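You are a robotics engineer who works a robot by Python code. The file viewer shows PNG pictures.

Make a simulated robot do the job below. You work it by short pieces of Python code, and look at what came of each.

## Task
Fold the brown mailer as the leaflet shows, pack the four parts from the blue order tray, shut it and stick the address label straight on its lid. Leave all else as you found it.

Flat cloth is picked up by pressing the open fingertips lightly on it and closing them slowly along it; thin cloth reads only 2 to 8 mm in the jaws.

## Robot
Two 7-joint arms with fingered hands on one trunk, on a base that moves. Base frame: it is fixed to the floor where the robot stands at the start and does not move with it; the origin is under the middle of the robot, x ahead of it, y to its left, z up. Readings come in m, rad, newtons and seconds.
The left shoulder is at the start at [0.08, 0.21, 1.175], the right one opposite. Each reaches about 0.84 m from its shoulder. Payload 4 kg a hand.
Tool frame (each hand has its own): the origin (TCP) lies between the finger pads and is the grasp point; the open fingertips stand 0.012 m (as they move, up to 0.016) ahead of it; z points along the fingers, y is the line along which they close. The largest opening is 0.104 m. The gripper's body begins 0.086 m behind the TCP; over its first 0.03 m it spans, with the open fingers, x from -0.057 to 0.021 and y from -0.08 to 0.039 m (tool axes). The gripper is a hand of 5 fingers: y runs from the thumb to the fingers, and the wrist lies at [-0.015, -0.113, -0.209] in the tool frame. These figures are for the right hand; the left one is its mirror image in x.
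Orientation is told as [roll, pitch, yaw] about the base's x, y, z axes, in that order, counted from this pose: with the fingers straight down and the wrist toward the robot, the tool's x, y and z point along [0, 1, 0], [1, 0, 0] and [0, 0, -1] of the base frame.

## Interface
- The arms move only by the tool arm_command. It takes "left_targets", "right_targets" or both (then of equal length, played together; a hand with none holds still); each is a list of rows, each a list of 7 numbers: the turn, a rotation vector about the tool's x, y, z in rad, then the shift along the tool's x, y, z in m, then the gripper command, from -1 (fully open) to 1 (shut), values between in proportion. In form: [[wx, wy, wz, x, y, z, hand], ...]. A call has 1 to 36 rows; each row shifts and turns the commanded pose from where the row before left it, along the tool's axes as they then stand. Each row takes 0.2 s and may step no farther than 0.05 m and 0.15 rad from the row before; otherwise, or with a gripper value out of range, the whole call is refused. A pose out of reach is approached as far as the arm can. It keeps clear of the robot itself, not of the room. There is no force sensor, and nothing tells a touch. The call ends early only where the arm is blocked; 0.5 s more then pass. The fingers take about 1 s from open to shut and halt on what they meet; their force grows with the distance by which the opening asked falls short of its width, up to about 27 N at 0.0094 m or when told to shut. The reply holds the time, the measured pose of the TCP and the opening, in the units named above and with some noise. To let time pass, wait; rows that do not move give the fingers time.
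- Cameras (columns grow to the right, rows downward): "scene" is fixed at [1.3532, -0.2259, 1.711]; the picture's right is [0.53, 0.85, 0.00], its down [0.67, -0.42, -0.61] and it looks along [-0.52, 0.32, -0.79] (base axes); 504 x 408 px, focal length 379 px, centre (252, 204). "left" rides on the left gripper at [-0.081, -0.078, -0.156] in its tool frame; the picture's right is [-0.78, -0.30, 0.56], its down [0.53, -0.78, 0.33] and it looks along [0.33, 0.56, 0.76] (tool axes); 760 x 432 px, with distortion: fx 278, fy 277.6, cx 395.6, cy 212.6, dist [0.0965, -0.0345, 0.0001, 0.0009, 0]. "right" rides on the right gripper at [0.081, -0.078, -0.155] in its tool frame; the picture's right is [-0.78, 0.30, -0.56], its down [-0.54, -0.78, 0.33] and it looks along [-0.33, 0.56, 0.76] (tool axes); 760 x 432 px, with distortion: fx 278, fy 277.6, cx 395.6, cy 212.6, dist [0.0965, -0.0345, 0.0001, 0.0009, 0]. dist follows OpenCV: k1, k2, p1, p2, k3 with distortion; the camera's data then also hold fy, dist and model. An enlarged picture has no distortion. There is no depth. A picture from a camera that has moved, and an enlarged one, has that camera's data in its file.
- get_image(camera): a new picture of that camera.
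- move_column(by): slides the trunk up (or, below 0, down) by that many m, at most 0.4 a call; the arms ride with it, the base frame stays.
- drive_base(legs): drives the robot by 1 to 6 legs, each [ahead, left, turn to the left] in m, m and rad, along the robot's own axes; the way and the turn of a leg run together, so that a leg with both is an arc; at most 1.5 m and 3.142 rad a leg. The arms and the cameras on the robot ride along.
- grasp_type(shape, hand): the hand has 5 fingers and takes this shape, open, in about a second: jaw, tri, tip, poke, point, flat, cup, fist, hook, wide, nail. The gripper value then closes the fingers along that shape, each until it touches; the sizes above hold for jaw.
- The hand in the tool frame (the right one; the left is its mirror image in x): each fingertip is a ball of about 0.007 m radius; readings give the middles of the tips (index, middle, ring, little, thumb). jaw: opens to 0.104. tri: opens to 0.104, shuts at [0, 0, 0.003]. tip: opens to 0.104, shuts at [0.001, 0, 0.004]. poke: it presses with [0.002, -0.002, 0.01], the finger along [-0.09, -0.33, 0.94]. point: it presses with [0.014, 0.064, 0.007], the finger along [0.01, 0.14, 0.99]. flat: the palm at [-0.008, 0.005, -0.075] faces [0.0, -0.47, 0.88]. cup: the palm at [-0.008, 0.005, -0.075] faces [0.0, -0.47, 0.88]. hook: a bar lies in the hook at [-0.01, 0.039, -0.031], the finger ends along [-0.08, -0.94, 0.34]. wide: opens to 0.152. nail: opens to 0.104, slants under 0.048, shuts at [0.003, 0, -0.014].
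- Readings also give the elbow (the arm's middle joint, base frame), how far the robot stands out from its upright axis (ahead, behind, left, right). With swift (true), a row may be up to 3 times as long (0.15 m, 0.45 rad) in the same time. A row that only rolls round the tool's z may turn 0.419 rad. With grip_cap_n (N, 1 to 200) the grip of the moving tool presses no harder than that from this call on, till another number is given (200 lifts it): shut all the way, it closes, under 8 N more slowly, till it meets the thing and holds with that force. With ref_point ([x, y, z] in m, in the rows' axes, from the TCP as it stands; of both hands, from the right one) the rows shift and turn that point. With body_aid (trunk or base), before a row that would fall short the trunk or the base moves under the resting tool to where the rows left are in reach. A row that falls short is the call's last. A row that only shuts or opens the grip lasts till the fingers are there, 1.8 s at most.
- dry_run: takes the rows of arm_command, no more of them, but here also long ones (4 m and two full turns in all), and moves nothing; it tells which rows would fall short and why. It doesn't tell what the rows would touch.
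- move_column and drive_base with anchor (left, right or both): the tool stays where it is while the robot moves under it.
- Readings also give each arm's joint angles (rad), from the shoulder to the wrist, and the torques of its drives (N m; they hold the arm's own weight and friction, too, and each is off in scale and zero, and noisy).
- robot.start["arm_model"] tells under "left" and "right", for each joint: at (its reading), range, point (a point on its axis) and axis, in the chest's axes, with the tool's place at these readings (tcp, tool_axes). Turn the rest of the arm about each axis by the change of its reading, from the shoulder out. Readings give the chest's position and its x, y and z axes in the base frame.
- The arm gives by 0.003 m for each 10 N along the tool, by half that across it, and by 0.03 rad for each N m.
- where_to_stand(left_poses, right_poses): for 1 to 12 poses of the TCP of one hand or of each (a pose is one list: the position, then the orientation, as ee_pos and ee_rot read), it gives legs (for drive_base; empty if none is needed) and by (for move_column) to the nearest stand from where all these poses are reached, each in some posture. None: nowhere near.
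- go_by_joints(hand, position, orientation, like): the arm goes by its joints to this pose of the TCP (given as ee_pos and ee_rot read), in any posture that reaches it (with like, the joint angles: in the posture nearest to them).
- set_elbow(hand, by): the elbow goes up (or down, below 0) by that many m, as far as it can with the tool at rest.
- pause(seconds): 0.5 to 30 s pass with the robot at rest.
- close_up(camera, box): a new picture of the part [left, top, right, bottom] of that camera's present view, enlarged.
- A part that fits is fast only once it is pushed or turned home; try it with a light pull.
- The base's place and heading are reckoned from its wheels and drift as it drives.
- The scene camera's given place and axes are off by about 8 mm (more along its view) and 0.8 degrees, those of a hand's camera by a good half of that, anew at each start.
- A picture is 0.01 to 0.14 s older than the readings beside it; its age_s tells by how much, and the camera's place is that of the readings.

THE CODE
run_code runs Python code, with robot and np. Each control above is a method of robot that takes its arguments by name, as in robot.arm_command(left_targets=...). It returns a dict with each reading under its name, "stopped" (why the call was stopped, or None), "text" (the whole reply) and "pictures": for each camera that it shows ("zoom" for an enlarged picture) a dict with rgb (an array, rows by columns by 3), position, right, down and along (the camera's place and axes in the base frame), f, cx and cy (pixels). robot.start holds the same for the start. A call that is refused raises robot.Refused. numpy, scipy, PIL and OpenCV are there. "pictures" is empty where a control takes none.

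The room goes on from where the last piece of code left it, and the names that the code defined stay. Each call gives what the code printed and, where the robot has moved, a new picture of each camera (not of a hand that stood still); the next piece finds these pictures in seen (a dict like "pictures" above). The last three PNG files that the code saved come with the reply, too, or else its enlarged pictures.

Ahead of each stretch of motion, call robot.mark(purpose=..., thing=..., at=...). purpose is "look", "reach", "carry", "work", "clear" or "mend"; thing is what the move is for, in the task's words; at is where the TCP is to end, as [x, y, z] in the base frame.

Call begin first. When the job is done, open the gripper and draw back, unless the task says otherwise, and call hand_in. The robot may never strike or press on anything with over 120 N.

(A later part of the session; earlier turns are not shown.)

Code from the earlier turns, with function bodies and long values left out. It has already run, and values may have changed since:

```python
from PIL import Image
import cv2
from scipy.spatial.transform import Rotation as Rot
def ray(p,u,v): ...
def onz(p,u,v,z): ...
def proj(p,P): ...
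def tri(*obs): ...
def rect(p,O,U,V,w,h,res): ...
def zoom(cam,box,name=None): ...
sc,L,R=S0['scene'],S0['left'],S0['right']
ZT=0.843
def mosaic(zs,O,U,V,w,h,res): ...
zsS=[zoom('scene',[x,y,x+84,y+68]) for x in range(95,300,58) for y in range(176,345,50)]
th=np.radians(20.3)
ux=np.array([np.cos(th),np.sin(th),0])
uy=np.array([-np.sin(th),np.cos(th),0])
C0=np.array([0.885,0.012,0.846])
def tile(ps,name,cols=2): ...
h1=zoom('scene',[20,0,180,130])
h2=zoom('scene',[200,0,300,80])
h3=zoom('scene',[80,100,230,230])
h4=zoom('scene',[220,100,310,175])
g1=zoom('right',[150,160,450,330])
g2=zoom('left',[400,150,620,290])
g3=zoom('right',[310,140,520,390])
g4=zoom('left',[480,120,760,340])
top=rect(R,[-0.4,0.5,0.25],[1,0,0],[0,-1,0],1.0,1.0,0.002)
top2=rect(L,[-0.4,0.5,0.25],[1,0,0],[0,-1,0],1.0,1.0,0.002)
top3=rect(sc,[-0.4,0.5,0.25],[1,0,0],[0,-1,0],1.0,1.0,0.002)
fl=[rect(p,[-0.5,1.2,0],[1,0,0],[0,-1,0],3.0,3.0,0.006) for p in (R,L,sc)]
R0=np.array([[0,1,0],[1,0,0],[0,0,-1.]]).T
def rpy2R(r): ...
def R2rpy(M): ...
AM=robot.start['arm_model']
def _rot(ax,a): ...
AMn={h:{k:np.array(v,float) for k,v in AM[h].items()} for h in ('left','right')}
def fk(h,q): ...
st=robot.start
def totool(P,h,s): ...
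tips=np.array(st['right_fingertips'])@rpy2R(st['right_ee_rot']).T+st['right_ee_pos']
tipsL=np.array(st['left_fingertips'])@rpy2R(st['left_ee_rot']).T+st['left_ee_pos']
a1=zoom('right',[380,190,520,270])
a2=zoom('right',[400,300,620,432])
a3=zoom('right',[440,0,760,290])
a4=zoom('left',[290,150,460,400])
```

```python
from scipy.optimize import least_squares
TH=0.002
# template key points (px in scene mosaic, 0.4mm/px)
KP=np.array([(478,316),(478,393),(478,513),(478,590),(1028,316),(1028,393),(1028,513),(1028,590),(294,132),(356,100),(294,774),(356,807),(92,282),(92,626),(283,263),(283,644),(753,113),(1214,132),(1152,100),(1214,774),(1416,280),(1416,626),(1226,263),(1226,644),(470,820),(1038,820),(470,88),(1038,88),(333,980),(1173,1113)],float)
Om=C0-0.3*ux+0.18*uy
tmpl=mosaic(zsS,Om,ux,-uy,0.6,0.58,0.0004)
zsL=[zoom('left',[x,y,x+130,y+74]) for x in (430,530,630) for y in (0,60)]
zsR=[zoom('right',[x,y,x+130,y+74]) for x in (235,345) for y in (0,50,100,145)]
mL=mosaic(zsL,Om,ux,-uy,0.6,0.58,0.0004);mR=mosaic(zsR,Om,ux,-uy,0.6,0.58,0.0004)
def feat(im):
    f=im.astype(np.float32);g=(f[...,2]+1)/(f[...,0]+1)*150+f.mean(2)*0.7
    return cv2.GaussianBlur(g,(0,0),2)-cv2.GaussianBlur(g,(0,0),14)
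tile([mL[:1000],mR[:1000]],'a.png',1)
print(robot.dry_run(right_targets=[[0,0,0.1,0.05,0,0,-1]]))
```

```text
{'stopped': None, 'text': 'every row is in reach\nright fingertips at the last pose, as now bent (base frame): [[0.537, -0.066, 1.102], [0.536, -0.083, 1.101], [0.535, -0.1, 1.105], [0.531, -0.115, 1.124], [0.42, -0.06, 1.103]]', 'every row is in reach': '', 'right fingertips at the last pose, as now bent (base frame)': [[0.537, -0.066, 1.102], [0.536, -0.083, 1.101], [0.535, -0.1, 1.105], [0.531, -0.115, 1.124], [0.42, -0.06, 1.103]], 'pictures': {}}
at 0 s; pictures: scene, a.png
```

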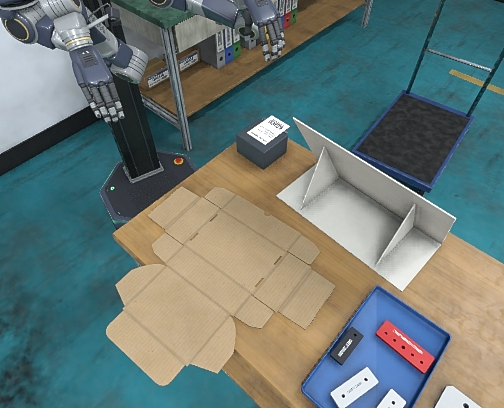

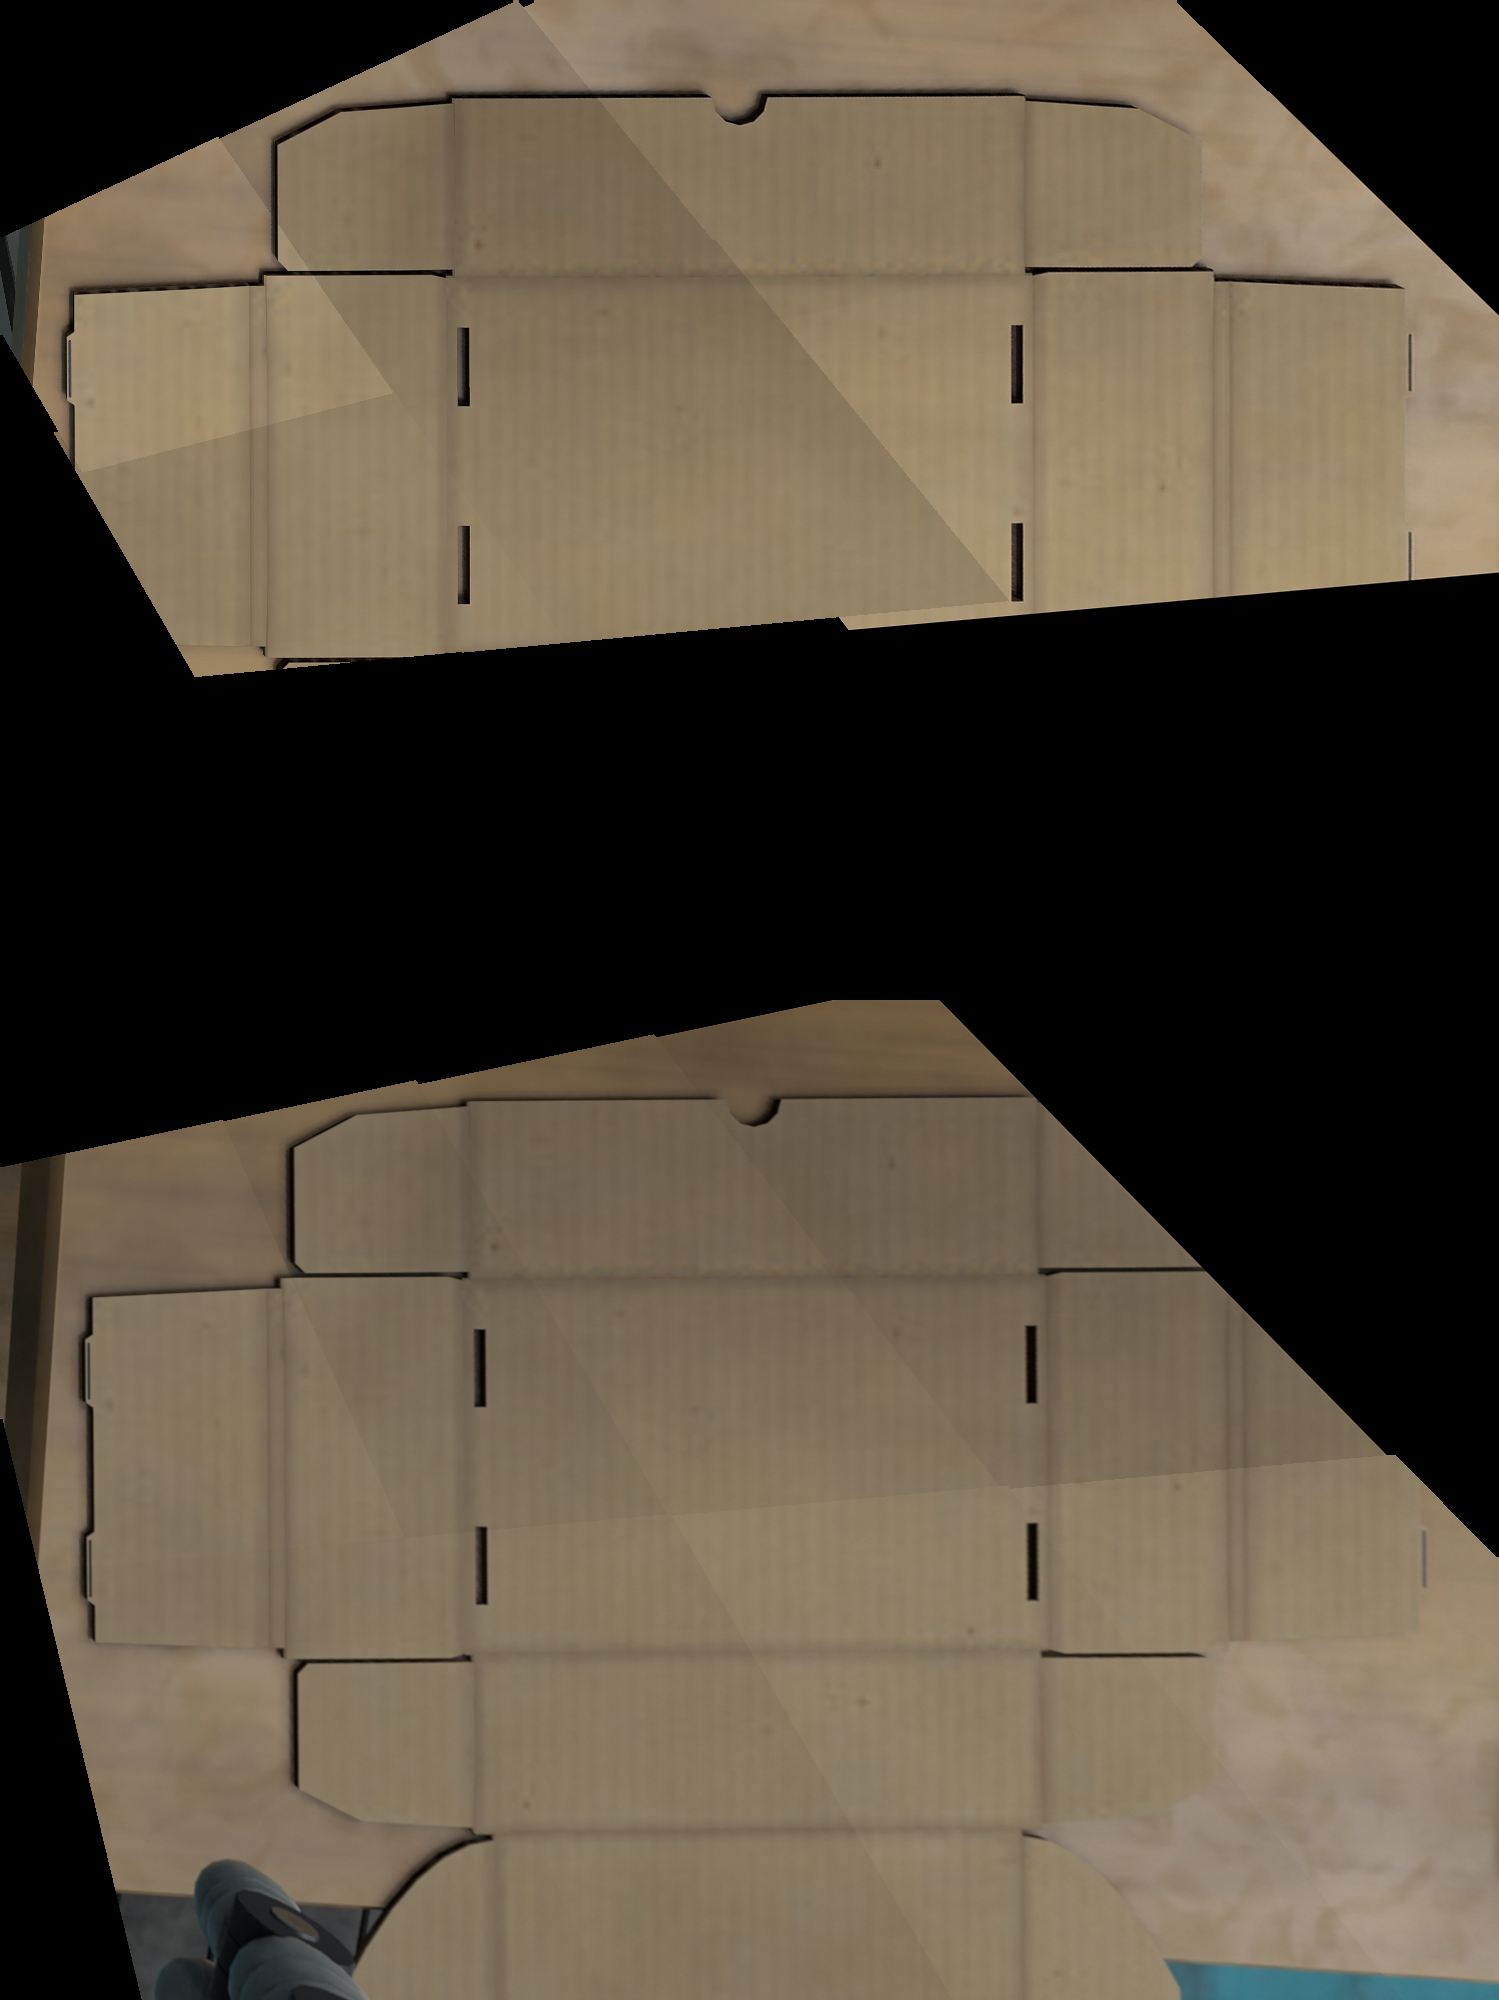

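```python
def tipsW(s,h): return np.array(s[h+'_fingertips'])@rpy2R(s[h+'_ee_rot']).T+s[h+'_ee_pos']
def drawtips(p,T,r=0.007,im=None):
    im=p['rgb'].copy() if im is None else im
    for t in T:
        uv=proj(p,t);d=(t-p['position'])@p['along']
        if abs(uv[0])<5000:
            # silhouette of a ball
            n=t-p['position'];n/=np.linalg.norm(n);e1=np.cross(n,[0.3,0.5,0.8]);e1/=np.linalg.norm(e1);e2=np.cross(n,e1)
            a=np.linspace(0,2*np.pi,30)[:,None];c=proj(p,t+r*(np.cos(a)*e1+np.sin(a)*e2))
            cv2.polylines(im,[(c*16).astype(np.int32)],True,(255,0,0),1,cv2.LINE_AA,4);cv2.circle(im,tuple(int(round(x)) for x in uv),1,(255,0,0),-1)
    return im
q1=zoom('right',[390,170,520,245]);q2=zoom('right',[310,320,440,394]);q3=zoom('left',[290,165,420,240]);q4=zoom('left',[360,325,490,400])
q5=zoom('scene',[65,70,149,138]);q6=zoom('scene',[220,5,304,73])
tR=tipsW(st,'right');tL=tipsW(st,'left')
tile([drawtips(q1,tR),drawtips(q2,tR),drawtips(q3,tL),drawtips(q4,tL),drawtips(q5,tR),drawtips(q6,tL)],'a.png')
for q,t in [(q1,tR),(q2,tR),(q3,tL),(q4,tL),(q5,tR),(q6,tL)]: print(proj(q,t).round().tolist())
```

```text
[[119.0, 155.0], [209.0, 228.0], [317.0, 274.0], [489.0, 302.0], [-157.0, 1091.0]]
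[[578.0, -715.0], [671.0, -639.0], [783.0, -593.0], [959.0, -564.0], [295.0, 247.0]]
[[516.0, 183.0], [433.0, 253.0], [323.0, 298.0], [149.0, 335.0], [791.0, 1114.0]]
[[111.0, -748.0], [25.0, -676.0], [-88.0, -630.0], [-268.0, -592.0], [394.0, 212.0]]
[[326.0, 267.0], [285.0, 285.0], [244.0, 290.0], [191.0, 262.0], [220.0, 123.0]]
[[269.0, 309.0], [299.0, 301.0], [333.0, 284.0], [360.0, 232.0], [145.0, 190.0]]
at 0 s; pictures: a.png
```

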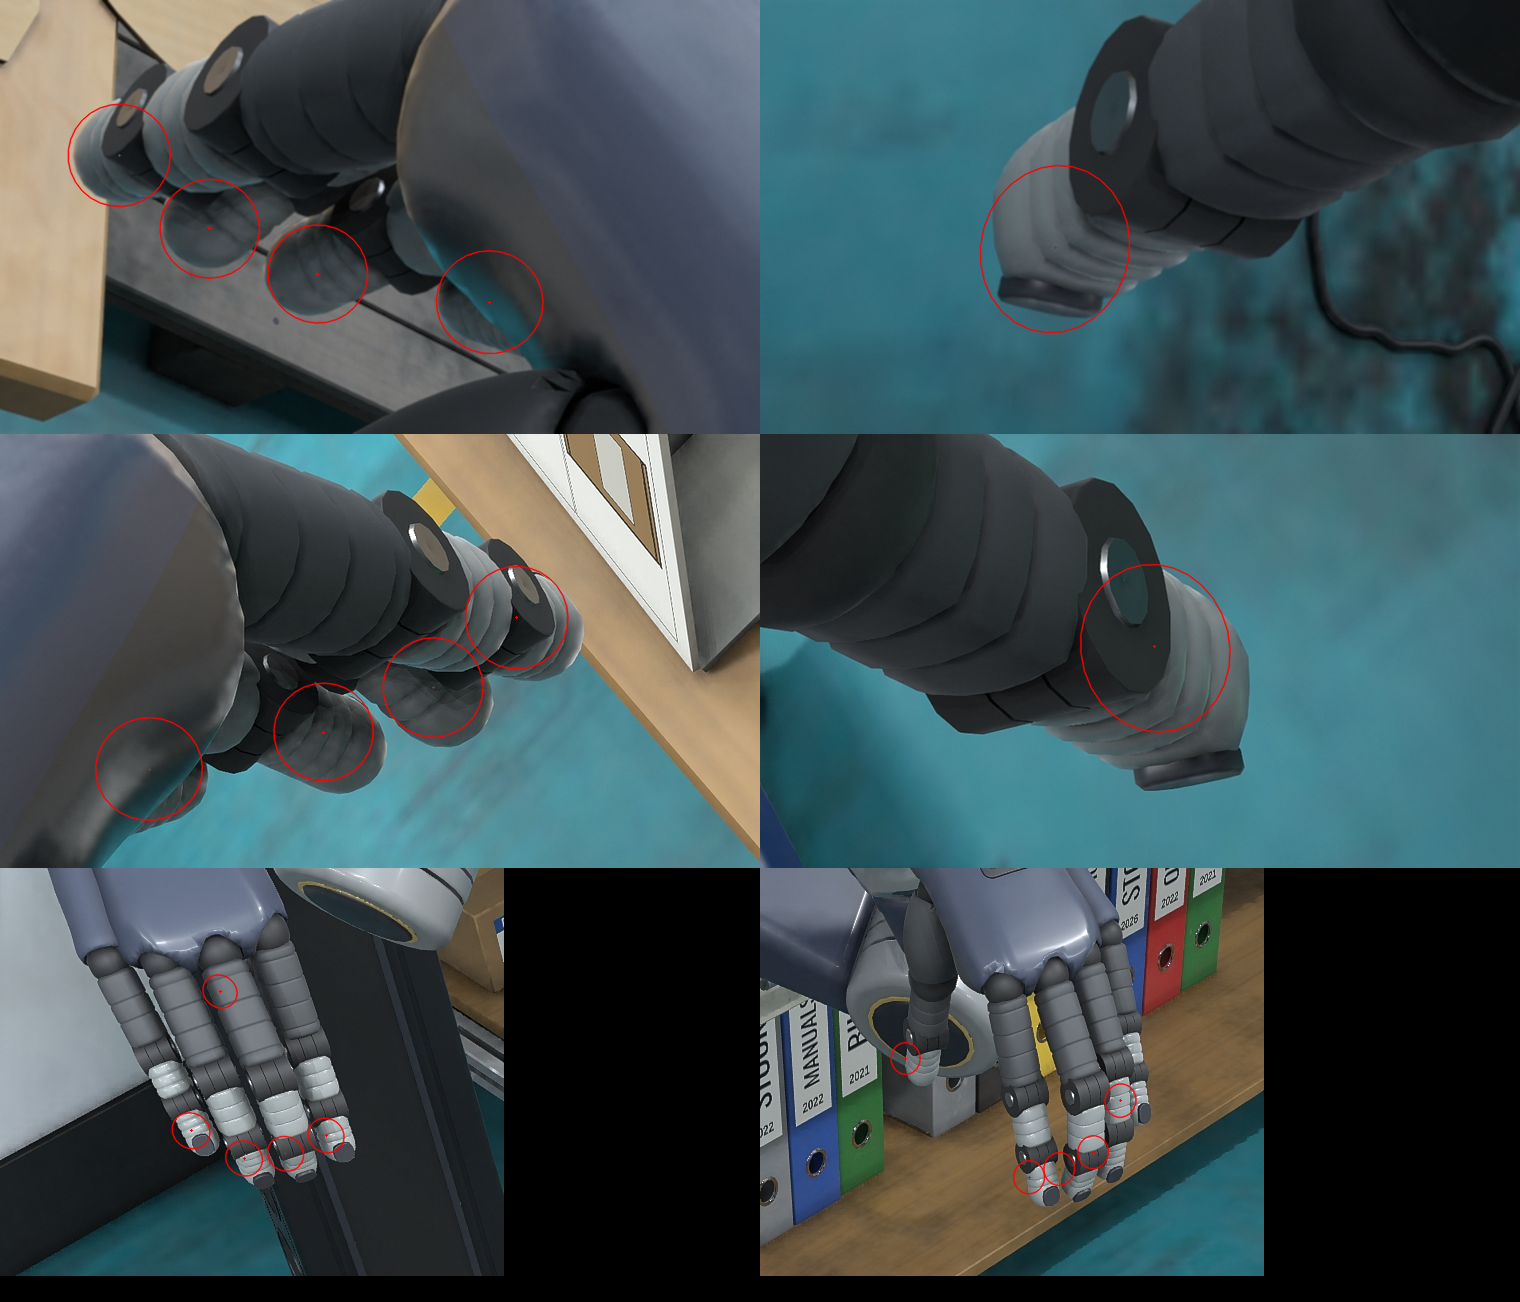

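```python
def camR(p): 
    M=np.array([p['right'],p['down'],p['along']],float).T
    u,_,v=np.linalg.svd(M);return u@v
def corr(p,c):
    M=camR(p);q=dict(p);q['position']=np.array(p['position'])+M@c[:3];M2=M@Rot.from_rotvec(c[3:]).as_matrix()
    q['right'],q['down'],q['along']=M2.T;return q
def slotfind(m,guess):
    out=[]
    for g in guess:
        x,y=int(g[0]),int(g[1]);w=m[y-60:y+60,x-30:x+30].astype(float).mean(2)
        t=(np.median(w)+np.percentile(w,4))/2+6;n,lab,s,c=cv2.connectedComponentsWithStats((w<t).astype(np.uint8))
        k=1+np.argmax(s[1:,4]);out.append(c[k]+[x-30,y-60])
    return np.array(out)
g0=np.array([(478,354),(478,552),(1028,354),(1028,552)])
sS=slotfind(tmpl,g0);sL=slotfind(mL,g0+[-13,11]);sR=slotfind(mR,g0+[3,12]);print(sS,sL,sR)
def m2w(px): return Om+0.0004*(px[0]*ux-px[1]*uy)
cen=sS.mean(0)
def m2b(px): return np.array([(px[0]-cen[0])*0.0004,-(px[1]-cen[1])*0.0004,0])
OBS=[]  # (cam, nominal cam dict, unit dir in cam frame, kind, point, sigma)
def addobs(cam,p,d,kind,P,sig): OBS.append((cam,{k:v for k,v in p.items() if k!='rgb'},camR(p).T@(d/np.linalg.norm(d)),kind,np.array(P,float),sig))
ptsS=list(sS)+[(294,132),(92,282),(753,113),(1038,88),(470,88),(1226,263),(1416,280),(92,626),(294,774)]
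ptsL=list(sL)+[(277,145),(75,295),(739,124),(1025,96),(453,99),(1214,272),(1404,289),None,None]
ptsR=list(sR)+[(294,148),(94,298),(754,126),None,(468,103),None,None,(95,640),(299,789)]
for cam,p,pts in (('scene',sc,ptsS),('left',L,ptsL),('right',R,ptsR)):
    for k,px in enumerate(pts):
        if px is not None: addobs(cam,p,m2w(px)-p['position'],'b0',m2b(ptsS[k]),0.0004 if k<4 else 0.0006)
for cam,q,T,idx,off,sig in [('right',q1,tR,[0,1,2],(0,-5),.0006),('right',q2,tR,[4],(10,-16),.0007),('left',q3,tL,[0,1,2],(14,11),.0006),('left',q4,tL,[4],(24,42),.0007),('scene',q5,tR,[0,1,2],(12,13),.001),('scene',q6,tL,[0,1,2,4],(15,14),.001)]:
    for i in idx: addobs(cam,q,ray(q,*(proj(q,T[i])+off)),'w',T[i],sig)
def Rz(a): return np.array([[np.cos(a),-np.sin(a),0],[np.sin(a),np.cos(a),0],[0,0,1]])
def res0(x):
    C={'scene':x[0:6],'left':x[6:12],'right':x[12:18]};r=[]
    for cam,p,d,kind,P,sig in OBS:
        q=corr(p,C[cam]);W=P if kind=='w' else Rz(x[21])@P*x[22]+x[18:21]
        v=camR(q).T@(W-q['position']);r+=list(np.cross(v,d)/sig)
    r+=list(x[0:3]/[.005,.005,.009])+list(x[3:6]/.009)
    for k in (6,12): r+=list(x[k:k+3]/.003)+list(x[k+3:k+6]/.005)
    return np.array(r)
x0=np.r_[np.zeros(18),C0,th,1.0];sol=least_squares(res0,x0,x_scale=0.01);x=sol.x
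print(x[:18].reshape(3,6),x[18:21],np.degrees(x[21]),x[22],np.sqrt(np.mean(sol.fun**2)))
print(np.sqrt(np.diag(np.linalg.inv(sol.jac.T@sol.jac)))[18:])
CAL={'scene':x[0:6].copy(),'left':x[6:12].copy(),'right':x[12:18].copy()}
```

```text
[[ 477.0847  353.9052]
 [ 476.8047  551.33  ]
 [1028.1113  353.0423]
 [1027.8531  551.2199]] [[ 464.5818  368.3459]
 [ 465.037   566.9334]
 [1016.7455  363.3929]
 [1017.0258  561.6155]] [[ 479.979   367.397 ]
 [ 481.4981  565.4049]
 [1031.0686  363.6646]
 [1032.3232  560.542 ]]
[[-0.0022 -0.0046  0.0041  0.0024 -0.0028 -0.0042]
 [-0.0017 -0.0015  0.0018  0.0016 -0.0018 -0.0015]
 [ 0.0003  0.0005 -0.0051  0.0005 -0.0039  0.0024]] [0.8808 0.0099 0.8539] 20.594229767903524 0.9913702608890537 0.48114369164943105
[0.0008 0.0006 0.0008 0.0017 0.0016]
at 0 s; pictures: none, as the robot has not moved
```

```python
ZB=0.8539;ZT=ZB-0.002
def cc(p,cam): return corr(p,CAL[cam])
g1c,g4c=cc(g1,'right'),cc(g4,'left');scc=cc(sc,'scene')
print(onz(g1c,638,197,ZT),onz(g1c,5,3,ZT),onz(g4c,172,840-434,ZT),onz(g4c,5,660-434,ZT))
def sm(px,z): 
    d=m2w(px)-sc['position'];d=camR(scc)@camR(sc).T@d;return scc['position']+d*(z-scc['position'][2])/d[2]
e=[sm(p,ZT) for p in [(20,874),(375,899),(1498,980),(70,175)]];print(e,np.degrees(np.arctan2(*(e[2]-e[0])[1::-1])),np.degrees(np.arctan2(*(e[3]-e[0])[1::-1])))
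# finger joints of right hand from own camera + plane x=const
def toolpt(p,u,v,s,h,xc):
    Rm=rpy2R(s[h+'_ee_rot']);o=Rm.T@(p['position']-s[h+'_ee_pos']);d=Rm.T@ray(p,u,v);return o+d*(xc-o[0])/d[0]
q1c,q2c=cc(q1,'right'),cc(q2,'right')
print('DIP',toolpt(q1c,130,108,st,'right',0.014),'PIP',toolpt(q1c,224,70,st,'right',0.016),'thumbIP',toolpt(q2c,1115-760,113,st,'right',0.009),'nail',toolpt(q2c,1050-760,298,st,'right',0.0))
q6c=cc(q6,'scene');q5c=cc(q5,'scene')
for n,u,v,xc in [('MCP',1005,975,-0.012),('PIP',1012,1098,-0.016),('DIP',1021,1157,-0.014),('nail',1050,1195,-0.006),('midMCP',1058,972,0.008),('thIP',908,1036,-0.009)]:
    print(n,toolpt(q6c,u-760,v-868,st,'left',xc))
for n,a,b in [('wristring',(190,130),None)]: pass
Rm=rpy2R(st['right_ee_rot']);h1c=cc(h1,'scene')
pts=np.array([[0.081,-0.078,-0.155],[-0.015,-0.113,-0.209],[-0.015,-0.071,-0.153],[-0.015,-0.04,-0.113],[0.01,0.028,-0.068]])@Rm.T+st['right_ee_pos']
im=drawtips(h1c,pts[:1],0.025);im=drawtips(h1c,pts[1:2],0.06,im);im=drawtips(h1c,pts[2:3],0.04,im);im=drawtips(h1c,pts[3:4],0.03,im);im=drawtips(h1c,pts[4:],0.012,im)
Image.fromarray(im).resize((1008,816)).save('a.png')
```

```text
[ 0.6658 -0.2479  0.8519] [0.5571 0.1167 0.8519] [0.4885 0.3378 0.8519] [0.6907 0.4061 0.8519]
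[array([ 0.6661, -0.249 ,  0.8519]), array([ 0.8019, -0.2086,  0.8519]), array([ 1.2312, -0.0819,  0.8519]), array([0.5864, 0.0184, 0.8519])] 16.472372930590144 106.58865281493817
DIP [ 0.014   0.0533 -0.0112] PIP [ 0.016   0.0441 -0.036 ] thumbIP [ 0.009  -0.0532 -0.0173] nail [ 0.     -0.0669  0.0005]
MCP [-0.012  0.032 -0.086]
PIP [-0.016   0.046  -0.0384]
DIP [-0.014   0.0515 -0.0126]
nail [-0.006  0.064  0.002]
midMCP [ 0.008   0.0428 -0.0867]
thIP [-0.009  -0.0552 -0.0191]
at 0 s; pictures: a.png
```

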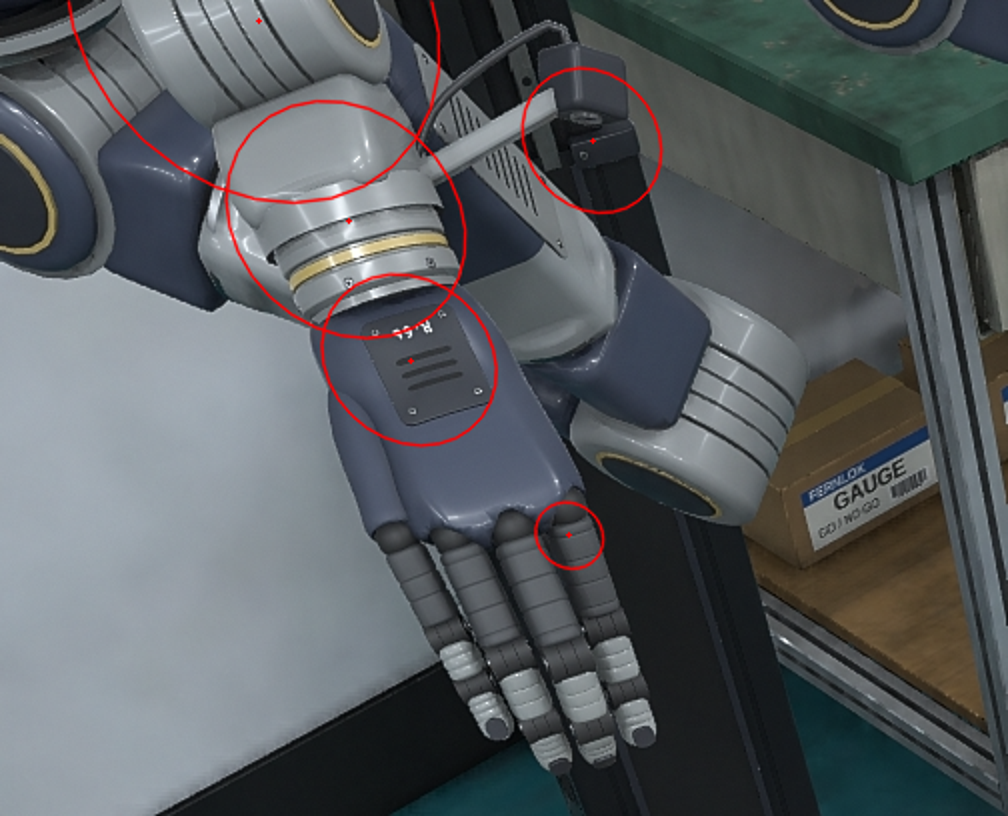

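```python
d2r=np.radians
TO=np.array([0.666,-0.2487,0]);TY=d2r(16.55)
def T2W(x,y,z=0): return TO+Rz(TY)@np.array([x,y,0])+[0,0,z]
def W2T(P): return (np.asarray(P)-TO)@Rz(TY)
A_,B_=0.1154,0.0746;HW=0.0698;HB=0.0706;AE=0.1126;HS=0.0714;RIM=0.006;HI=0.0698;LD=0.1455;AL=0.105;DF=0.062;TK=0.0646
yb=-B_-HB;yt=yb-LD
PAN={} # name:(parent, hinge point, axis, polygon)
PAN['base']=(None,None,None,[(-A_,-B_),(A_,-B_),(A_,B_),(-A_,B_)])
PAN['front']=('base',(0,B_),(1,0),[(-AE,B_),(AE,B_),(AE,B_+HW),(-AE,B_+HW)])
PAN['back']=('base',(0,-B_),(-1,0),[(-AE,-B_),(AE,-B_),(AE,yb),(-AE,yb)])
PAN['lid']=('back',(0,yb),(-1,0),[(-AL,yb),(AL,yb),(AL,yt),(-AL,yt)])
PAN['tuck']=('lid',(0,yt),(-1,0),[(-.1,yt),(.1,yt),(.1,yt-.045),(.094,yt-.059),(.079,yt-TK),(-.079,yt-TK),(-.094,yt-.059),(-.1,yt-.045)])
for s,n in ((1,'P'),(-1,'M')):
    for t,m,par in ((1,'F','front'),(-1,'B','back')):
        PAN['ear'+m+n]=(par,(s*AE,0),(0,-s),[(s*x,t*(B_+y)) for x,y in [(AE,.003),(.179,.003),(.1824,.006),(.1824,.0525),(.158,.0652),(AE,.068)]])
    PAN['side'+n]=('base',(s*A_,0),(0,-s),[(s*x,y) for x,y in [(A_,-.0755),(A_+HS,-.0755),(A_+HS,.0755),(A_,.0755)]])
    x1=A_+HS;x2=x1+RIM;x3=x2+HI
    PAN['rim'+n]=('side'+n,(s*x1,0),(0,-s),[(s*x,y) for x,y in [(x1,-.0712),(x2,-.0712),(x2,.0712),(x1,.0712)]])
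    PAN['in'+n]=('rim'+n,(s*x2,0),(0,-s),[(s*x,y) for x,y in [(x2,-.0712),(x3,-.0683),(x3+.003,-.051),(x3+.003,.051),(x3,.0683),(x2,.0712)]])
    PAN['dust'+n]=('lid',(s*AL,0),(0,-s),[(s*x,yb-y) for x,y in [(AL,.003),(.114,.005),(.128,.012),(.141,.024),(.155,.043),(.167,.064),(.167,.117),(AL,.138)]])
def panT(ang):
    T={'base':(np.eye(3),np.zeros(3))}
    for n,(par,hp,ax,poly) in PAN.items():
        if par is None: continue
        Rp,tp=T[par];Ri=_rot(np.array([*ax,0.]),d2r(ang.get(n,0)));h=np.array([*hp,0.])
        T[n]=(Rp@Ri,Rp@(h-Ri@h)+tp)
    return T
BOX=dict(p=np.array([0.8808,0.0099,ZB-0.001]),yaw=d2r(20.6));ANG={}
def B2W(P,box=None):
    box=box or BOX;return np.asarray(P,float)@Rz(box['yaw']).T+box['p']
def W2B(P,box=None):
    box=box or BOX;return (np.asarray(P,float)-box['p'])@Rz(box['yaw'])
def ppt(n,a,b,ang,off=0):
    Rm,t=panT(ang)[n];return Rm@np.array([a,b,off])+t
def polys(ang,box=None):
    T=panT(ang);return {n:B2W(np.c_[np.array(PAN[n][3]),np.zeros(len(PAN[n][3]))]@T[n][0].T+T[n][1],box) for n in PAN}
def drawbox(p,ang,box=None,im=None,col=(0,255,0),only=None):
    im=p['rgb'].copy() if im is None else im
    for n,P in polys(ang,box).items():
        if only and n not in only: continue
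        Q=np.concatenate([np.linspace(P[i],P[(i+1)%len(P)],6) for i in range(len(P))]);uv=proj(p,Q)
        ok=(np.abs(uv)<5000).all(1)
        for i in range(len(uv)-1):
            if ok[i] and ok[i+1]: cv2.line(im,tuple((uv[i]*16).astype(int).tolist()),tuple((uv[i+1]*16).astype(int).tolist()),col,1,cv2.LINE_AA,4)
    return im
def pandist(W,r,ang,box=None):
    # signed-less distance of spheres to every panel
    P=W2B(W,box);T=panT(ang);out={}
    for n in PAN:
        Rm,t=T[n];Q=(P-t)@Rm;V=np.array(PAN[n][3]);E=np.roll(V,-1,0)-V
        D=Q[:,None,:2]-V[None];u=np.clip((D*E).sum(2)/(E*E).sum(1),0,1);de=np.linalg.norm(D-u[...,None]*E,axis=2).min(1)
        cr=E[:,0]*D[...,1]-E[:,1]*D[...,0];ins=(cr>=0).all(1)|(cr<=0).all(1);de[ins]=0
        out[n]=np.hypot(de,Q[:,2])-r-0.001
    return out
def handsph(h,gap=0.104,tips=None):
    S=[];N=[]
    def chain(name,pts,rs):
        for i in range(len(pts)-1):
            k=max(2,int(np.linalg.norm(np.subtract(pts[i+1],pts[i]))/0.008))
            for t in np.arange(k)/k: S.append([*(np.array(pts[i])*(1-t)+np.array(pts[i+1])*t),rs[i]*(1-t)+rs[i+1]*t]);N.append(name)
        S.append([*pts[-1],rs[-1]]);N.append(name+'tip')
    y=gap/2+0.007;f=gap/0.104
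    tp=[(0.006,y,0.0035),(-0.011,y,0.004),(-0.028,y+.001,0),(-0.043,y,-0.012-0.007*f),(0,-y,0.0025)] if tips is None else [np.array(t)*([1,1,1] if h=='right' else [-1,1,1]) for t in tips]
    for nm,m,t,Ln in zip(['idx','mid','ring','lit'],[(0.012,0.028,-0.08),(-0.009,0.033,-0.084),(-0.028,0.028,-0.083),(-0.047,0.018,-0.082)],tp,[0.09,0.099,0.094,0.075]):
        m=np.array(m);t=np.array(t);d=t-m;D=np.linalg.norm(d);n=np.array([0,d[2],-d[1]]);n/=np.linalg.norm(n)
        bul=0.42*np.sqrt(max(Ln*Ln-D*D,0));chain(nm,[m,m+0.5*d+bul*n,m+0.83*d+0.6*bul*n,t],[0.011,0.0095,0.0082,0.007])
    t=np.array(tp[4]);m=np.array([0.0,-0.03,-0.098]);d=t-m
    chain('th',[m,m+0.42*d+[0,-0.004*(1-f)+0.001,0],m+0.8*d+[0,-0.004*(1-f),0],t],[0.02,0.014,0.0095,0.0075])
    for xx in (-0.04,-0.016,0.006):
        for t in (0,0.35,0.7,1): S.append([xx*(0.6+0.4*t)-0.006*(1-t),-0.04+0.062*t,-0.118+0.032*t,0.019-0.003*t]);N.append('palm')
    for c,r,n in [((-0.015,-0.05,-0.128),0.034,'flange'),((-0.015,-0.075,-0.158),0.043,'flange'),((-0.015,-0.113,-0.209),0.06,'wrist'),((0.087,-0.088,-0.168),0.024,'cam'),((0.05,-0.083,-0.165),0.012,'cam')]:
        S.append([*c,r]);N.append(n)
    S=np.array(S)
    if h=='left': S[:,0]*=-1
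    return S[:,:3],S[:,3],np.array(N)
def handW(h,p,Rm,gap=0.104,tips=None):
    S,r,N=handsph(h,gap,tips);return S@Rm.T+p,r,N
def tabledist(W,r):
    Q=W2T(W);lo=np.array([0,0,ZT-0.03]);hi=np.array([1.6,0.62,ZT]);d=np.maximum(lo-Q,Q-hi)
    return np.linalg.norm(np.maximum(d,0),axis=1)+np.minimum(d.max(1),0)-r
def ori(az,pitch=0,roll=0):
    # az: direction (deg, base frame) of thumb->fingers; pitch: fingers swing toward az; roll about az axis
    return Rz(d2r(az))@_rot((1,0,0),d2r(roll))@_rot((0,1,0),-d2r(pitch))@R0
def ik(h,p,Rm,q0,it=60,elb=None):
    m=AMn[h];q=np.array(q0,float);lo,hi=m['range'].T
    for _ in range(it):
        t,Rc,P,A=fk(h,q);e=np.r_[p-t,0.3*Rot.from_matrix(Rm@Rc.T).as_rotvec()]
        J=np.r_[np.cross(A,t-P).T,0.3*A.T];Ji=J.T@np.linalg.inv(J@J.T+1e-4*np.eye(6))
        u=(q-(lo+hi)/2)/((hi-lo)/2);g=-0.25*u**5/((hi-lo)/2)
        Je=np.cross(A[:3],P[3]-P[:3]);sg=1 if h=='left' else -1
        g[:3]+=0.12*(Je@np.array([0,sg*(1.0 if sg*P[3][1]<0.3 else 0.2),-0.3]))
        dq=Ji@e+(np.eye(7)-Ji@J)@g;dq*=min(1,0.3/np.abs(dq).max());q=np.clip(q+dq,lo,hi)
    t,Rc,P,A=fk(h,q)
    return q,np.linalg.norm(p-t),np.linalg.norm(Rot.from_matrix(Rm@Rc.T).as_rotvec()),P
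def ikW(h,p,Rm,stand,q0,it=40):
    x,y,hd,zc=stand;o=np.array([x,y,zc])+Rz(hd)@[0.0035,0,0];q,e,er,P=ik(h,Rz(hd).T@(p-o),Rz(hd).T@Rm,q0,it);return q,e,er,P@Rz(hd).T+o
print(W2T(BOX['p']))
pz=cc(zoom('scene',[95,170,345,400]),'scene');Image.fromarray(drawbox(pz,{})).save('a.png')
```

```text
[0.2796 0.1867 0.8529]
at 0 s; pictures: a.png
```

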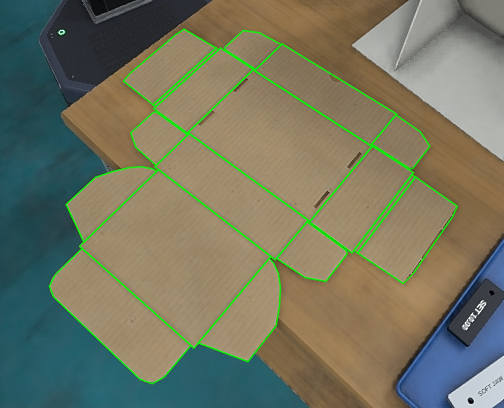

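```python
ZUP=np.array([0,0,1.])
def arcplace(h,Rm,gap,hinge,e_r,e_n,e_ax,r,s,ref='midtip',names=None,tips=None):
    # TCP such that ref tip has radial r, axial s and the hand just touches the plane from the -e_n side
    S,rad,N=handsph(h,gap,tips);Wd=S@Rm.T;t=Wd[N==ref][0]
    m=np.array([any(n.startswith(k) for k in (names or ['idx','mid','ring','lit'])) for n in N])
    n=(Wd[m]@e_n+rad[m]).max()+0.001
    return hinge+e_r*(r-t@e_r)+e_ax*(s-t@e_ax)-e_n*n
def bdir(v,box=None): return Rz((box or BOX)['yaw'])@np.array(v,float)
def backpath(als):
    out=[]
    for al in als:
        a=d2r(al);thp=np.interp(al,[-5,0,30,60,90,125],[70,70,52,30,13,5]);r=np.interp(al,[0,30,60,80,125],[0.137,0.115,0.08,0.058,0.055])
        Rm=ori(np.degrees(BOX['yaw'])+90,thp)
        p=arcplace('right',Rm,0.104,B2W([0,-B_,0]),bdir([0,-np.cos(a),np.sin(a)]),bdir([0,np.sin(a),np.cos(a)]),bdir([1,0,0]),r,-0.01)
        out.append((p,Rm))
    return out
def worst(h,p,Rm,gap,ang,box=None,skip=(),tips=None,k=3):
    W,r,N=handW(h,p,Rm,gap,tips);d=pandist(W,r,ang,box);d['table']=tabledist(W,r)
    o=sorted([(round(float(v.min())*1000,1),n,str(N[v.argmin()])) for n,v in d.items() if n not in skip]);return o[:k]
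def hh(a,b):
    Wa,ra,Na=handW('left',*a);Wb,rb,Nb=handW('right',*b);D=np.linalg.norm(Wa[:,None]-Wb[None],axis=2)-ra[:,None]-rb[None];i,j=np.unravel_index(D.argmin(),D.shape);return round(D.min()*1000,1),str(Na[i]),str(Nb[j])
als=[-4,0,10,20,30,45,60,75,90,105,115,125]
for al,(p,Rm) in zip(als,backpath(als)): print(al,W2B(p),worst('right',p,Rm,0.104,{'back':max(al,0)}))
for az in (-40,-55,-70):
  for a0,b0 in ((-0.02,0.075),(-0.04,0.08)):
    RL=ori(20.6+az,0.6);pL=B2W([a0,b0,0.009]);print(az,a0,b0,[worst('left',pL,RL,0.104,{'back':al},skip=('base','front','table','sideM','earFM'),k=1) for al in (115,125)],W2T(pL+RL@[0.015,-0.113,-0.209]))
for zc in (1.175,1.25,1.32):
  stand=(*T2W(-0.21,-0.19)[:2],TY+d2r(42),zc);print('zc',zc)
  q=AMn['right']['at']
  for al,(p,Rm) in list(zip(als,backpath(als)))[::2]:
    q,e,er,P=ikW('right',p,Rm,stand,q,100);print(al,q.round(2),round(e,4),round(er,3),W2T(P[3]))
  q,e,er,P=ikW('left',B2W([-0.03,0.078,0.009]),ori(20.6-55),stand,AMn['left']['at'],100);print('L',q.round(2),round(e,4),W2T(P[3]))
```

```text
-4 [-0.021  -0.233  -0.0955] [(12.6, 'lid', 'mid'), (17.8, 'table', 'midtip'), (20.5, 'tuck', 'mid')]
0 [-0.021  -0.2355 -0.083 ] [(-0.0, 'lid', 'mid'), (7.7, 'tuck', 'mid'), (18.1, 'table', 'midtip')]
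10 [-0.021  -0.2362 -0.0541] [(-0.0, 'lid', 'mid'), (11.9, 'tuck', 'mid'), (13.3, 'table', 'midtip')]
20 [-0.021  -0.2319 -0.0272] [(0.0, 'lid', 'mid'), (16.4, 'tuck', 'mid'), (17.2, 'table', 'midtip')]
30 [-0.021  -0.2233 -0.0031] [(-0.0, 'lid', 'mid'), (22.1, 'tuck', 'mid'), (34.9, 'table', 'midtip')]
45 [-0.021  -0.2019  0.0221] [(-0.0, 'lid', 'mid'), (23.2, 'back', 'midtip'), (33.9, 'tuck', 'mid')]
60 [-0.021  -0.1796  0.0364] [(-0.0, 'lid', 'mid'), (8.7, 'back', 'midtip'), (36.5, 'table', 'thtip')]
75 [-0.021  -0.1587  0.0404] [(0.0, 'lid', 'mid'), (2.0, 'back', 'mid'), (24.6, 'table', 'thtip')]
90 [-0.021  -0.1427  0.048 ] [(0.0, 'lid', 'mid'), (0.8, 'back', 'mid'), (28.5, 'table', 'thtip')]
105 [-0.021  -0.1266  0.0506] [(-0.0, 'back', 'midtip'), (2.0, 'lid', 'mid'), (31.8, 'table', 'thtip')]
115 [-0.021  -0.1174  0.0503] [(-0.0, 'back', 'midtip'), (3.9, 'lid', 'mid'), (33.9, 'table', 'thtip')]
125 [-0.021  -0.1087  0.0485] [(0.0, 'back', 'midtip'), (5.4, 'lid', 'mid'), (34.4, 'table', 'thtip')]
-40 -0.02 0.075 [[(32.7, 'dustM', 'cam')], [(6.6, 'dustM', 'cam')]] [0.1699 0.3399 1.0697]
-40 -0.04 0.08 [[(40.4, 'dustM', 'cam')], [(16.6, 'dustM', 'cam')]] [0.1496 0.3434 1.0697]
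-55 -0.02 0.075 [[(59.4, 'lid', 'idx')], [(31.5, 'tuck', 'wrist')]] [0.1934 0.359  1.0697]
-55 -0.04 0.08 [[(64.0, 'lid', 'idx')], [(37.6, 'tuck', 'wrist')]] [0.1731 0.3626 1.0697]
-70 -0.02 0.075 [[(53.8, 'lid', 'mid')], [(33.0, 'lid', 'palm')]] [0.2211 0.3714 1.0697]
-70 -0.04 0.08 [[(58.4, 'lid', 'mid')], [(37.1, 'lid', 'palm')]] [0.2008 0.375  1.0697]
zc 1.175
-4 [-1.84 -0.43  1.83  0.69  2.52 -1.55 -2.31] 0.0002 0.0 [ 0.0823 -0.374   0.9   ]
10 [-1.52 -0.38  1.72  1.05  2.28 -1.4  -2.05] 0.0001 0.0 [ 0.0455 -0.3896  0.8953]
30 [-1.39 -0.42  1.64  1.44  2.   -1.2  -1.67] 0.0 0.0 [ 0.0373 -0.4052  0.8997]
60 [-1.72 -0.68  1.7   1.71  1.59 -0.96 -0.98] 0.0001 0.0 [ 0.1237 -0.4272  0.9405]
90 [-1.87 -0.95  1.74  1.73  1.33 -1.01 -0.47] 0.0772 0.18 [ 0.1891 -0.4347  0.9981]
115 [-1.87 -1.03  1.75  1.71  1.27 -1.05 -0.3 ] 0.1339 0.309 [ 0.2008 -0.4418  1.0185]
L [-0.03  1.32 -0.85  0.2   1.48 -1.4  -1.53] 0.0002 [-0.0792  0.2158  1.0906]
zc 1.25
-4 [-1.87 -0.47  2.04  0.1   2.67 -1.81 -2.6 ] 0.1478 0.435 [ 0.0922 -0.374   0.9785]
10 [-1.87 -0.45  1.82  0.62  2.48 -1.51 -2.34] 0.0016 0.005 [ 0.0888 -0.3737  0.9772]
30 [-1.49 -0.39  1.66  1.16  2.08 -1.24 -1.92] 0.0001 0.0 [ 0.0446 -0.3942  0.9718]
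60 [-1.67 -0.55  1.62  1.55  1.61 -0.93 -1.24] 0.0001 0.0 [ 0.0943 -0.4132  0.9942]
90 [-1.87 -0.79  1.66  1.61  1.28 -0.91 -0.65] 0.0631 0.147 [ 0.1634 -0.4194  1.0381]
115 [-1.87 -0.87  1.66  1.6   1.18 -0.95 -0.45] 0.1233 0.282 [ 0.177  -0.4276  1.0553]
L [-0.13  1.29 -0.72  0.03  1.4  -1.29 -1.73] 0.0324 [-0.0633  0.1911  1.1537]
zc 1.32
-4 [-1.87 -0.6   2.18  0.03  2.66 -2.01 -2.91] 0.2639 0.746 [ 0.1203 -0.3892  1.0659]
10 [-1.87 -0.48  2.07  0.06  2.59 -1.75 -2.62] 0.1525 0.456 [ 0.0929 -0.374   1.0487]
30 [-1.74 -0.42  1.74  0.82  2.27 -1.28 -2.2 ] 0.0001 0.0 [ 0.0744 -0.3826  1.0451]
60 [-1.69 -0.48  1.6   1.34  1.7  -0.9  -1.5 ] 0.0001 0.0 [ 0.0829 -0.3988  1.0537]
90 [-1.87 -0.67  1.61  1.44  1.29 -0.82 -0.85] 0.0598 0.139 [ 0.1411 -0.406   1.0848]
115 [-1.87 -0.74  1.61  1.45  1.16 -0.84 -0.62] 0.1205 0.276 [ 0.1543 -0.4139  1.0979]
L [-0.26  1.33 -0.65  0.03  1.48 -1.18 -2.01] 0.1839 [-0.0397  0.1618  1.2346]
at 0 s; pictures: none, as the robot has not moved
```

```python
def _sp1(w,u,v):
    up=u-w*(w@u);vp=v-w*(w@v);return np.arctan2(w@np.cross(up,vp),up@vp)
def _dec(w1,w2,w3,M):
    # M = R(w1,a)R(w2,b)R(w3,c)
    u=w3;v=M@w3;c=w1@w2;al=(c*(w2@u)-w1@v)/(c*c-1);be=(c*(w1@v)-w2@u)/(c*c-1);x=np.cross(w1,w2)
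    g2=(1-al*al-be*be-2*al*be*c)/(x@x);g=np.sqrt(max(g2,0));out=[]
    for s in (1,-1):
        z=al*w1+be*w2+s*g*x;b=_sp1(w2,u,z);a=_sp1(w1,z,v);M3=(_rot(w1,a)@_rot(w2,b)).T@M;e=np.cross(w3,w2);out.append((a,b,_sp1(w3,e,M3@e)))
    return out
wrap=lambda a:(a+np.pi)%(2*np.pi)-np.pi
def allik(h,p,Rm,stand,n=36):
    x,y,hd,zc=stand;o=np.array([x,y,zc])+Rz(hd)@[0.0035,0,0];p=Rz(hd).T@(p-o);Rm=Rz(hd).T@Rm
    m=AMn[h];S=m['point'][1];E=m['point'][3];W0=m['point'][5];ax=m['axis'];Rt=m['tool_axes'].T;lo,hi=m['range'].T
    W=p+Rm@(Rt.T@(W0-m['tcp']));D=np.linalg.norm(W-S)
    qs=np.linspace(0.2,hi[3],120);ds=np.array([np.linalg.norm(E+_rot(ax[3],q-m['at'][3])@(W0-E)-S) for q in qs])
    if D>ds.max() or D<ds.min(): return D,[]
    q4=np.interp(-D,-ds,qs);R4=_rot(ax[3],q4-m['at'][3]);W1=E+R4@(W0-E)
    u=(W1-S)/np.linalg.norm(W1-S);v=(W-S)/D;k=np.cross(u,v);Ra=_rot(k/np.linalg.norm(k),np.arctan2(np.linalg.norm(k),u@v));sol=[]
    for sw in np.arange(n)*2*np.pi/n:
        Ru=_rot(v,sw)@Ra;Rw=(Ru@R4).T@Rm@Rt.T;El=Rz(hd)@(S+Ru@(E-S))+o
        for a in _dec(ax[0],ax[1],ax[2],Ru):
            qa=wrap(np.array(a)+m['at'][:3])
            if (qa<lo[:3]).any() or (qa>hi[:3]).any(): continue
            for b in _dec(ax[4],ax[5],ax[6],Rw):
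                q=np.r_[qa,q4,wrap(np.array(b)+m['at'][4:])];mg=np.minimum(q-lo,hi-q)[[0,1,2,4,5,6]].min()
                if mg>0: sol.append((mg,q,El))
    return D,sol
def best(h,p,Rm,stand,branch=True):
    D,s=allik(h,p,Rm,stand)
    if branch: s=[t for t in s if t[1][5]<0.0 and t[1][1]>0]
    if not s: return round(D,3),None
    t=max(s,key=lambda t:t[0]);return round(D,3),round(t[0],2),t[1].round(2),t[2].round(2)
print(best('right',np.array(st['right_ee_pos']),rpy2R(st['right_ee_rot']),(0,0,0,1.1753)))
for sx,sy,ps in ((-0.21,-0.19,42),(-0.25,-0.12,35)):
 for zc in (1.12,1.22):
  stand=(*T2W(sx,sy)[:2],TY+d2r(ps),zc);print('stand',sx,sy,ps,zc)
  for al,(p,Rm) in list(zip(als,backpath(als)))[::2]: print(al,best('right',p,Rm,stand))
  print('L',best('left',B2W([-0.05,0.075,0.009]),ori(20.6-35),stand))
```

```text
(np.float64(0.329), np.float64(0.5), array([-1.18,  1.67,  1.1 ,  1.85, -1.39, -1.5 , -0.67]), array([0.18, 0.07, 1.2 ]))
stand -0.21 -0.19 42 1.12
-4 (np.float64(0.508), np.float64(0.44), array([ 1.42,  0.27, -1.04,  1.  ,  2.15, -1.55, -2.02]), array([ 0.8 , -0.57,  0.83]))
10 (np.float64(0.458), np.float64(0.43), array([ 1.44,  0.17, -0.87,  1.28,  1.9 , -1.54, -1.76]), array([ 0.77, -0.56,  0.82]))
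30 (np.float64(0.391), np.float64(0.49), array([ 1.07,  0.16, -0.46,  1.59,  1.61, -1.51, -1.41]), array([ 0.77, -0.54,  0.82]))
60 (np.float64(0.342), np.float64(0.66), array([ 1.08,  0.47, -0.83,  1.8 ,  1.32, -1.34, -0.85]), array([ 0.86, -0.55,  0.85]))
90 (np.float64(0.355), np.float64(0.83), array([ 1.03,  1.08, -1.3 ,  1.74,  1.41, -1.07, -0.37]), array([ 1.  , -0.55,  0.98]))
115 (np.float64(0.376), np.float64(0.89), array([ 0.91,  1.27, -1.38,  1.66,  1.46, -1.03, -0.24]), array([ 1.03, -0.52,  1.03]))
L (np.float64(0.528), np.float64(0.82), array([ 0.32,  1.35, -1.31,  0.86,  1.7 , -1.17, -0.85]), array([ 0.43, -0.03,  1.05]))
stand -0.21 -0.19 42 1.22
-4 (np.float64(0.589), np.float64(0.27), array([ 0.9 ,  0.47, -0.91,  0.27,  2.46, -1.73, -2.47]), array([ 0.87, -0.53,  0.95]))
10 (np.float64(0.535), np.float64(0.48), array([ 1.34,  0.32, -1.06,  0.82,  2.16, -1.53, -2.15]), array([ 0.82, -0.58,  0.93]))
30 (np.float64(0.457), np.float64(0.54), array([ 1.33,  0.16, -0.8 ,  1.28,  1.69, -1.47, -1.74]), array([ 0.77, -0.56,  0.92]))
60 (np.float64(0.385), np.float64(0.66), array([ 0.99,  0.23, -0.67,  1.62,  1.23, -1.34, -1.2 ]), array([ 0.8 , -0.54,  0.92]))
90 (np.float64(0.38), np.float64(0.82), array([ 0.99,  0.62, -1.13,  1.64,  1.11, -1.18, -0.68]), array([ 0.91, -0.54,  0.97]))
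115 (np.float64(0.395), np.float64(0.96), array([ 0.91,  0.91, -1.36,  1.58,  1.2 , -1.03, -0.44]), array([ 0.98, -0.53,  1.03]))
L (np.float64(0.547), np.float64(0.95), array([ 0.26,  1.16, -1.27,  0.72,  1.62, -1.06, -1.01]), array([ 0.44, -0.05,  1.1 ]))
stand -0.25 -0.12 35 1.12
-4 (np.float64(0.544), np.float64(0.4), array([ 1.22,  0.53, -1.19,  0.75,  2.47, -1.61, -2.11]), array([ 0.81, -0.57,  0.86]))
10 (np.float64(0.498), np.float64(0.49), array([ 1.36,  0.47, -1.1 ,  1.06,  2.21, -1.52, -1.85]), array([ 0.78, -0.58,  0.85]))
30 (np.float64(0.436), np.float64(0.5), array([ 1.37,  0.47, -1.01,  1.39,  1.93, -1.41, -1.49]), array([ 0.78, -0.57,  0.85]))
60 (np.float64(0.382), np.float64(0.69), array([ 1.14,  0.67, -0.97,  1.63,  1.57, -1.31, -0.97]), array([ 0.84, -0.56,  0.88]))
90 (np.float64(0.384), np.float64(0.84), array([ 1.02,  1.12, -1.27,  1.62,  1.59, -1.13, -0.61]), array([ 0.94, -0.56,  0.98]))
115 (np.float64(0.397), np.float64(0.88), array([ 0.91,  1.29, -1.37,  1.56,  1.62, -1.07, -0.49]), array([ 0.96, -0.53,  1.03]))
L (np.float64(0.499), np.float64(0.84), array([ 0.37,  1.25, -1.21,  1.05,  1.47, -1.17, -0.61]), array([0.41, 0.03, 1.02]))
stand -0.25 -0.12 35 1.22
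-4 (np.float64(0.621), None)
10 (np.float64(0.57), np.float64(0.38), array([ 1.09,  0.58, -1.2 ,  0.52,  2.48, -1.63, -2.25]), array([ 0.83, -0.55,  0.96]))
30 (np.float64(0.496), np.float64(0.54), array([ 1.32,  0.45, -1.08,  1.07,  2.  , -1.43, -1.82]), array([ 0.78, -0.57,  0.95]))
60 (np.float64(0.421), np.float64(0.66), array([ 1.09,  0.44, -0.86,  1.46,  1.44, -1.35, -1.28]), array([ 0.79, -0.54,  0.94]))
90 (np.float64(0.407), np.float64(0.85), array([ 1.02,  0.79, -1.23,  1.52,  1.37, -1.14, -0.83]), array([ 0.88, -0.55,  1.  ]))
115 (np.float64(0.416), np.float64(0.94), array([ 0.93,  1.06, -1.46,  1.48,  1.48, -0.97, -0.64]), array([ 0.94, -0.53,  1.07]))
L (np.float64(0.518), np.float64(1.03), array([ 0.35,  1.13, -1.36,  0.93,  1.52, -0.96, -0.75]), array([0.41, 0.02, 1.09]))
at 0 s; pictures: none, as the robot has not moved
```

```python
def arcleg(cur,goal):
    d=Rz(cur[2]).T@np.array([goal[0]-cur[0],goal[1]-cur[1],0]);t=wrap(goal[2]-cur[2])
    if abs(t)<1e-4: return [float(d[0]),float(d[1]),0.]
    V=np.array([[np.sin(t),-(1-np.cos(t))],[1-np.cos(t),np.sin(t)]])/t;v=np.linalg.solve(V,d[:2]);return [float(v[0]),float(v[1]),float(t)]
goal=(*T2W(-0.225,-0.165)[:2],TY+d2r(40));leg=arcleg(st['robot x, y, heading'],goal);print(goal,leg)
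robot.mark(purpose='reach',thing='brown mailer',at=B2W([-0.05,0.075,0.009]).round(3).tolist())
S=robot.drive_base(legs=[leg]);print(S['text'])
```

```text
(np.float64(0.49732198222116064), np.float64(-0.4709559927610537), np.float64(0.9869836920027933)) [0.2246597301514924, -0.6779178058006685, 0.988983692002793]
time: 4.0
left_ee_pos: [0.474, 0.1373, 1.1423]
left_ee_rot: [-0.004, 0.003, 1.044]
left_finger_gap: 0.104
left_shape: jaw
left_fingertips: [[-0.0057, 0.0585, 0.0026], [0.0109, 0.0583, 0.0038], [0.028, 0.0603, -0.0002], [0.044, 0.0571, -0.0189], [-0.0002, -0.059, 0.0021]]
left_joint angles: [0.792, 1.351, -0.529, 1.667, 0.918, -2.016, 0.321]
left_joint torques: [-1.25, 12.53, 2.47, 0.81, -0.2, 1.15, 0.03]
left_elbow: [0.2624, -0.0071, 1.0905]
right_ee_pos: [0.8298, -0.0989, 1.1045]
right_ee_rot: [-0.002, 0.001, 1.043]
right_finger_gap: 0.1037
right_shape: jaw
right_fingertips: [[0.0063, 0.0582, 0.003], [-0.0117, 0.0585, 0.0046], [-0.0279, 0.0592, -0.0005], [-0.043, 0.0568, -0.0194], [0.0003, -0.0597, 0.0022]]
right_joint angles: [-0.815, 1.248, 0.62, 1.864, -0.923, -2.016, -0.461]
right_joint torques: [-0.09, 11.51, -3.15, 1.6, 0.37, 0.79, -0.07]
right_elbow: [0.62, -0.2288, 1.0645]
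trunk travel left (down, up): [-0.55, 0.29]
robot x, y, heading: [0.4903, -0.4561, 1.041]
stands out: [0.581, 0.27, 0.498, 0.299]
chest position: [0.488, -0.4508, 1.1758]
chest axes: [[0.5041, 0.8636, -0.0025], [-0.8636, 0.5041, -0.0019], [-0.0004, 0.0031, 1.0]]
cut short: leg 1
at 4 s; pictures: scene, right, left
```

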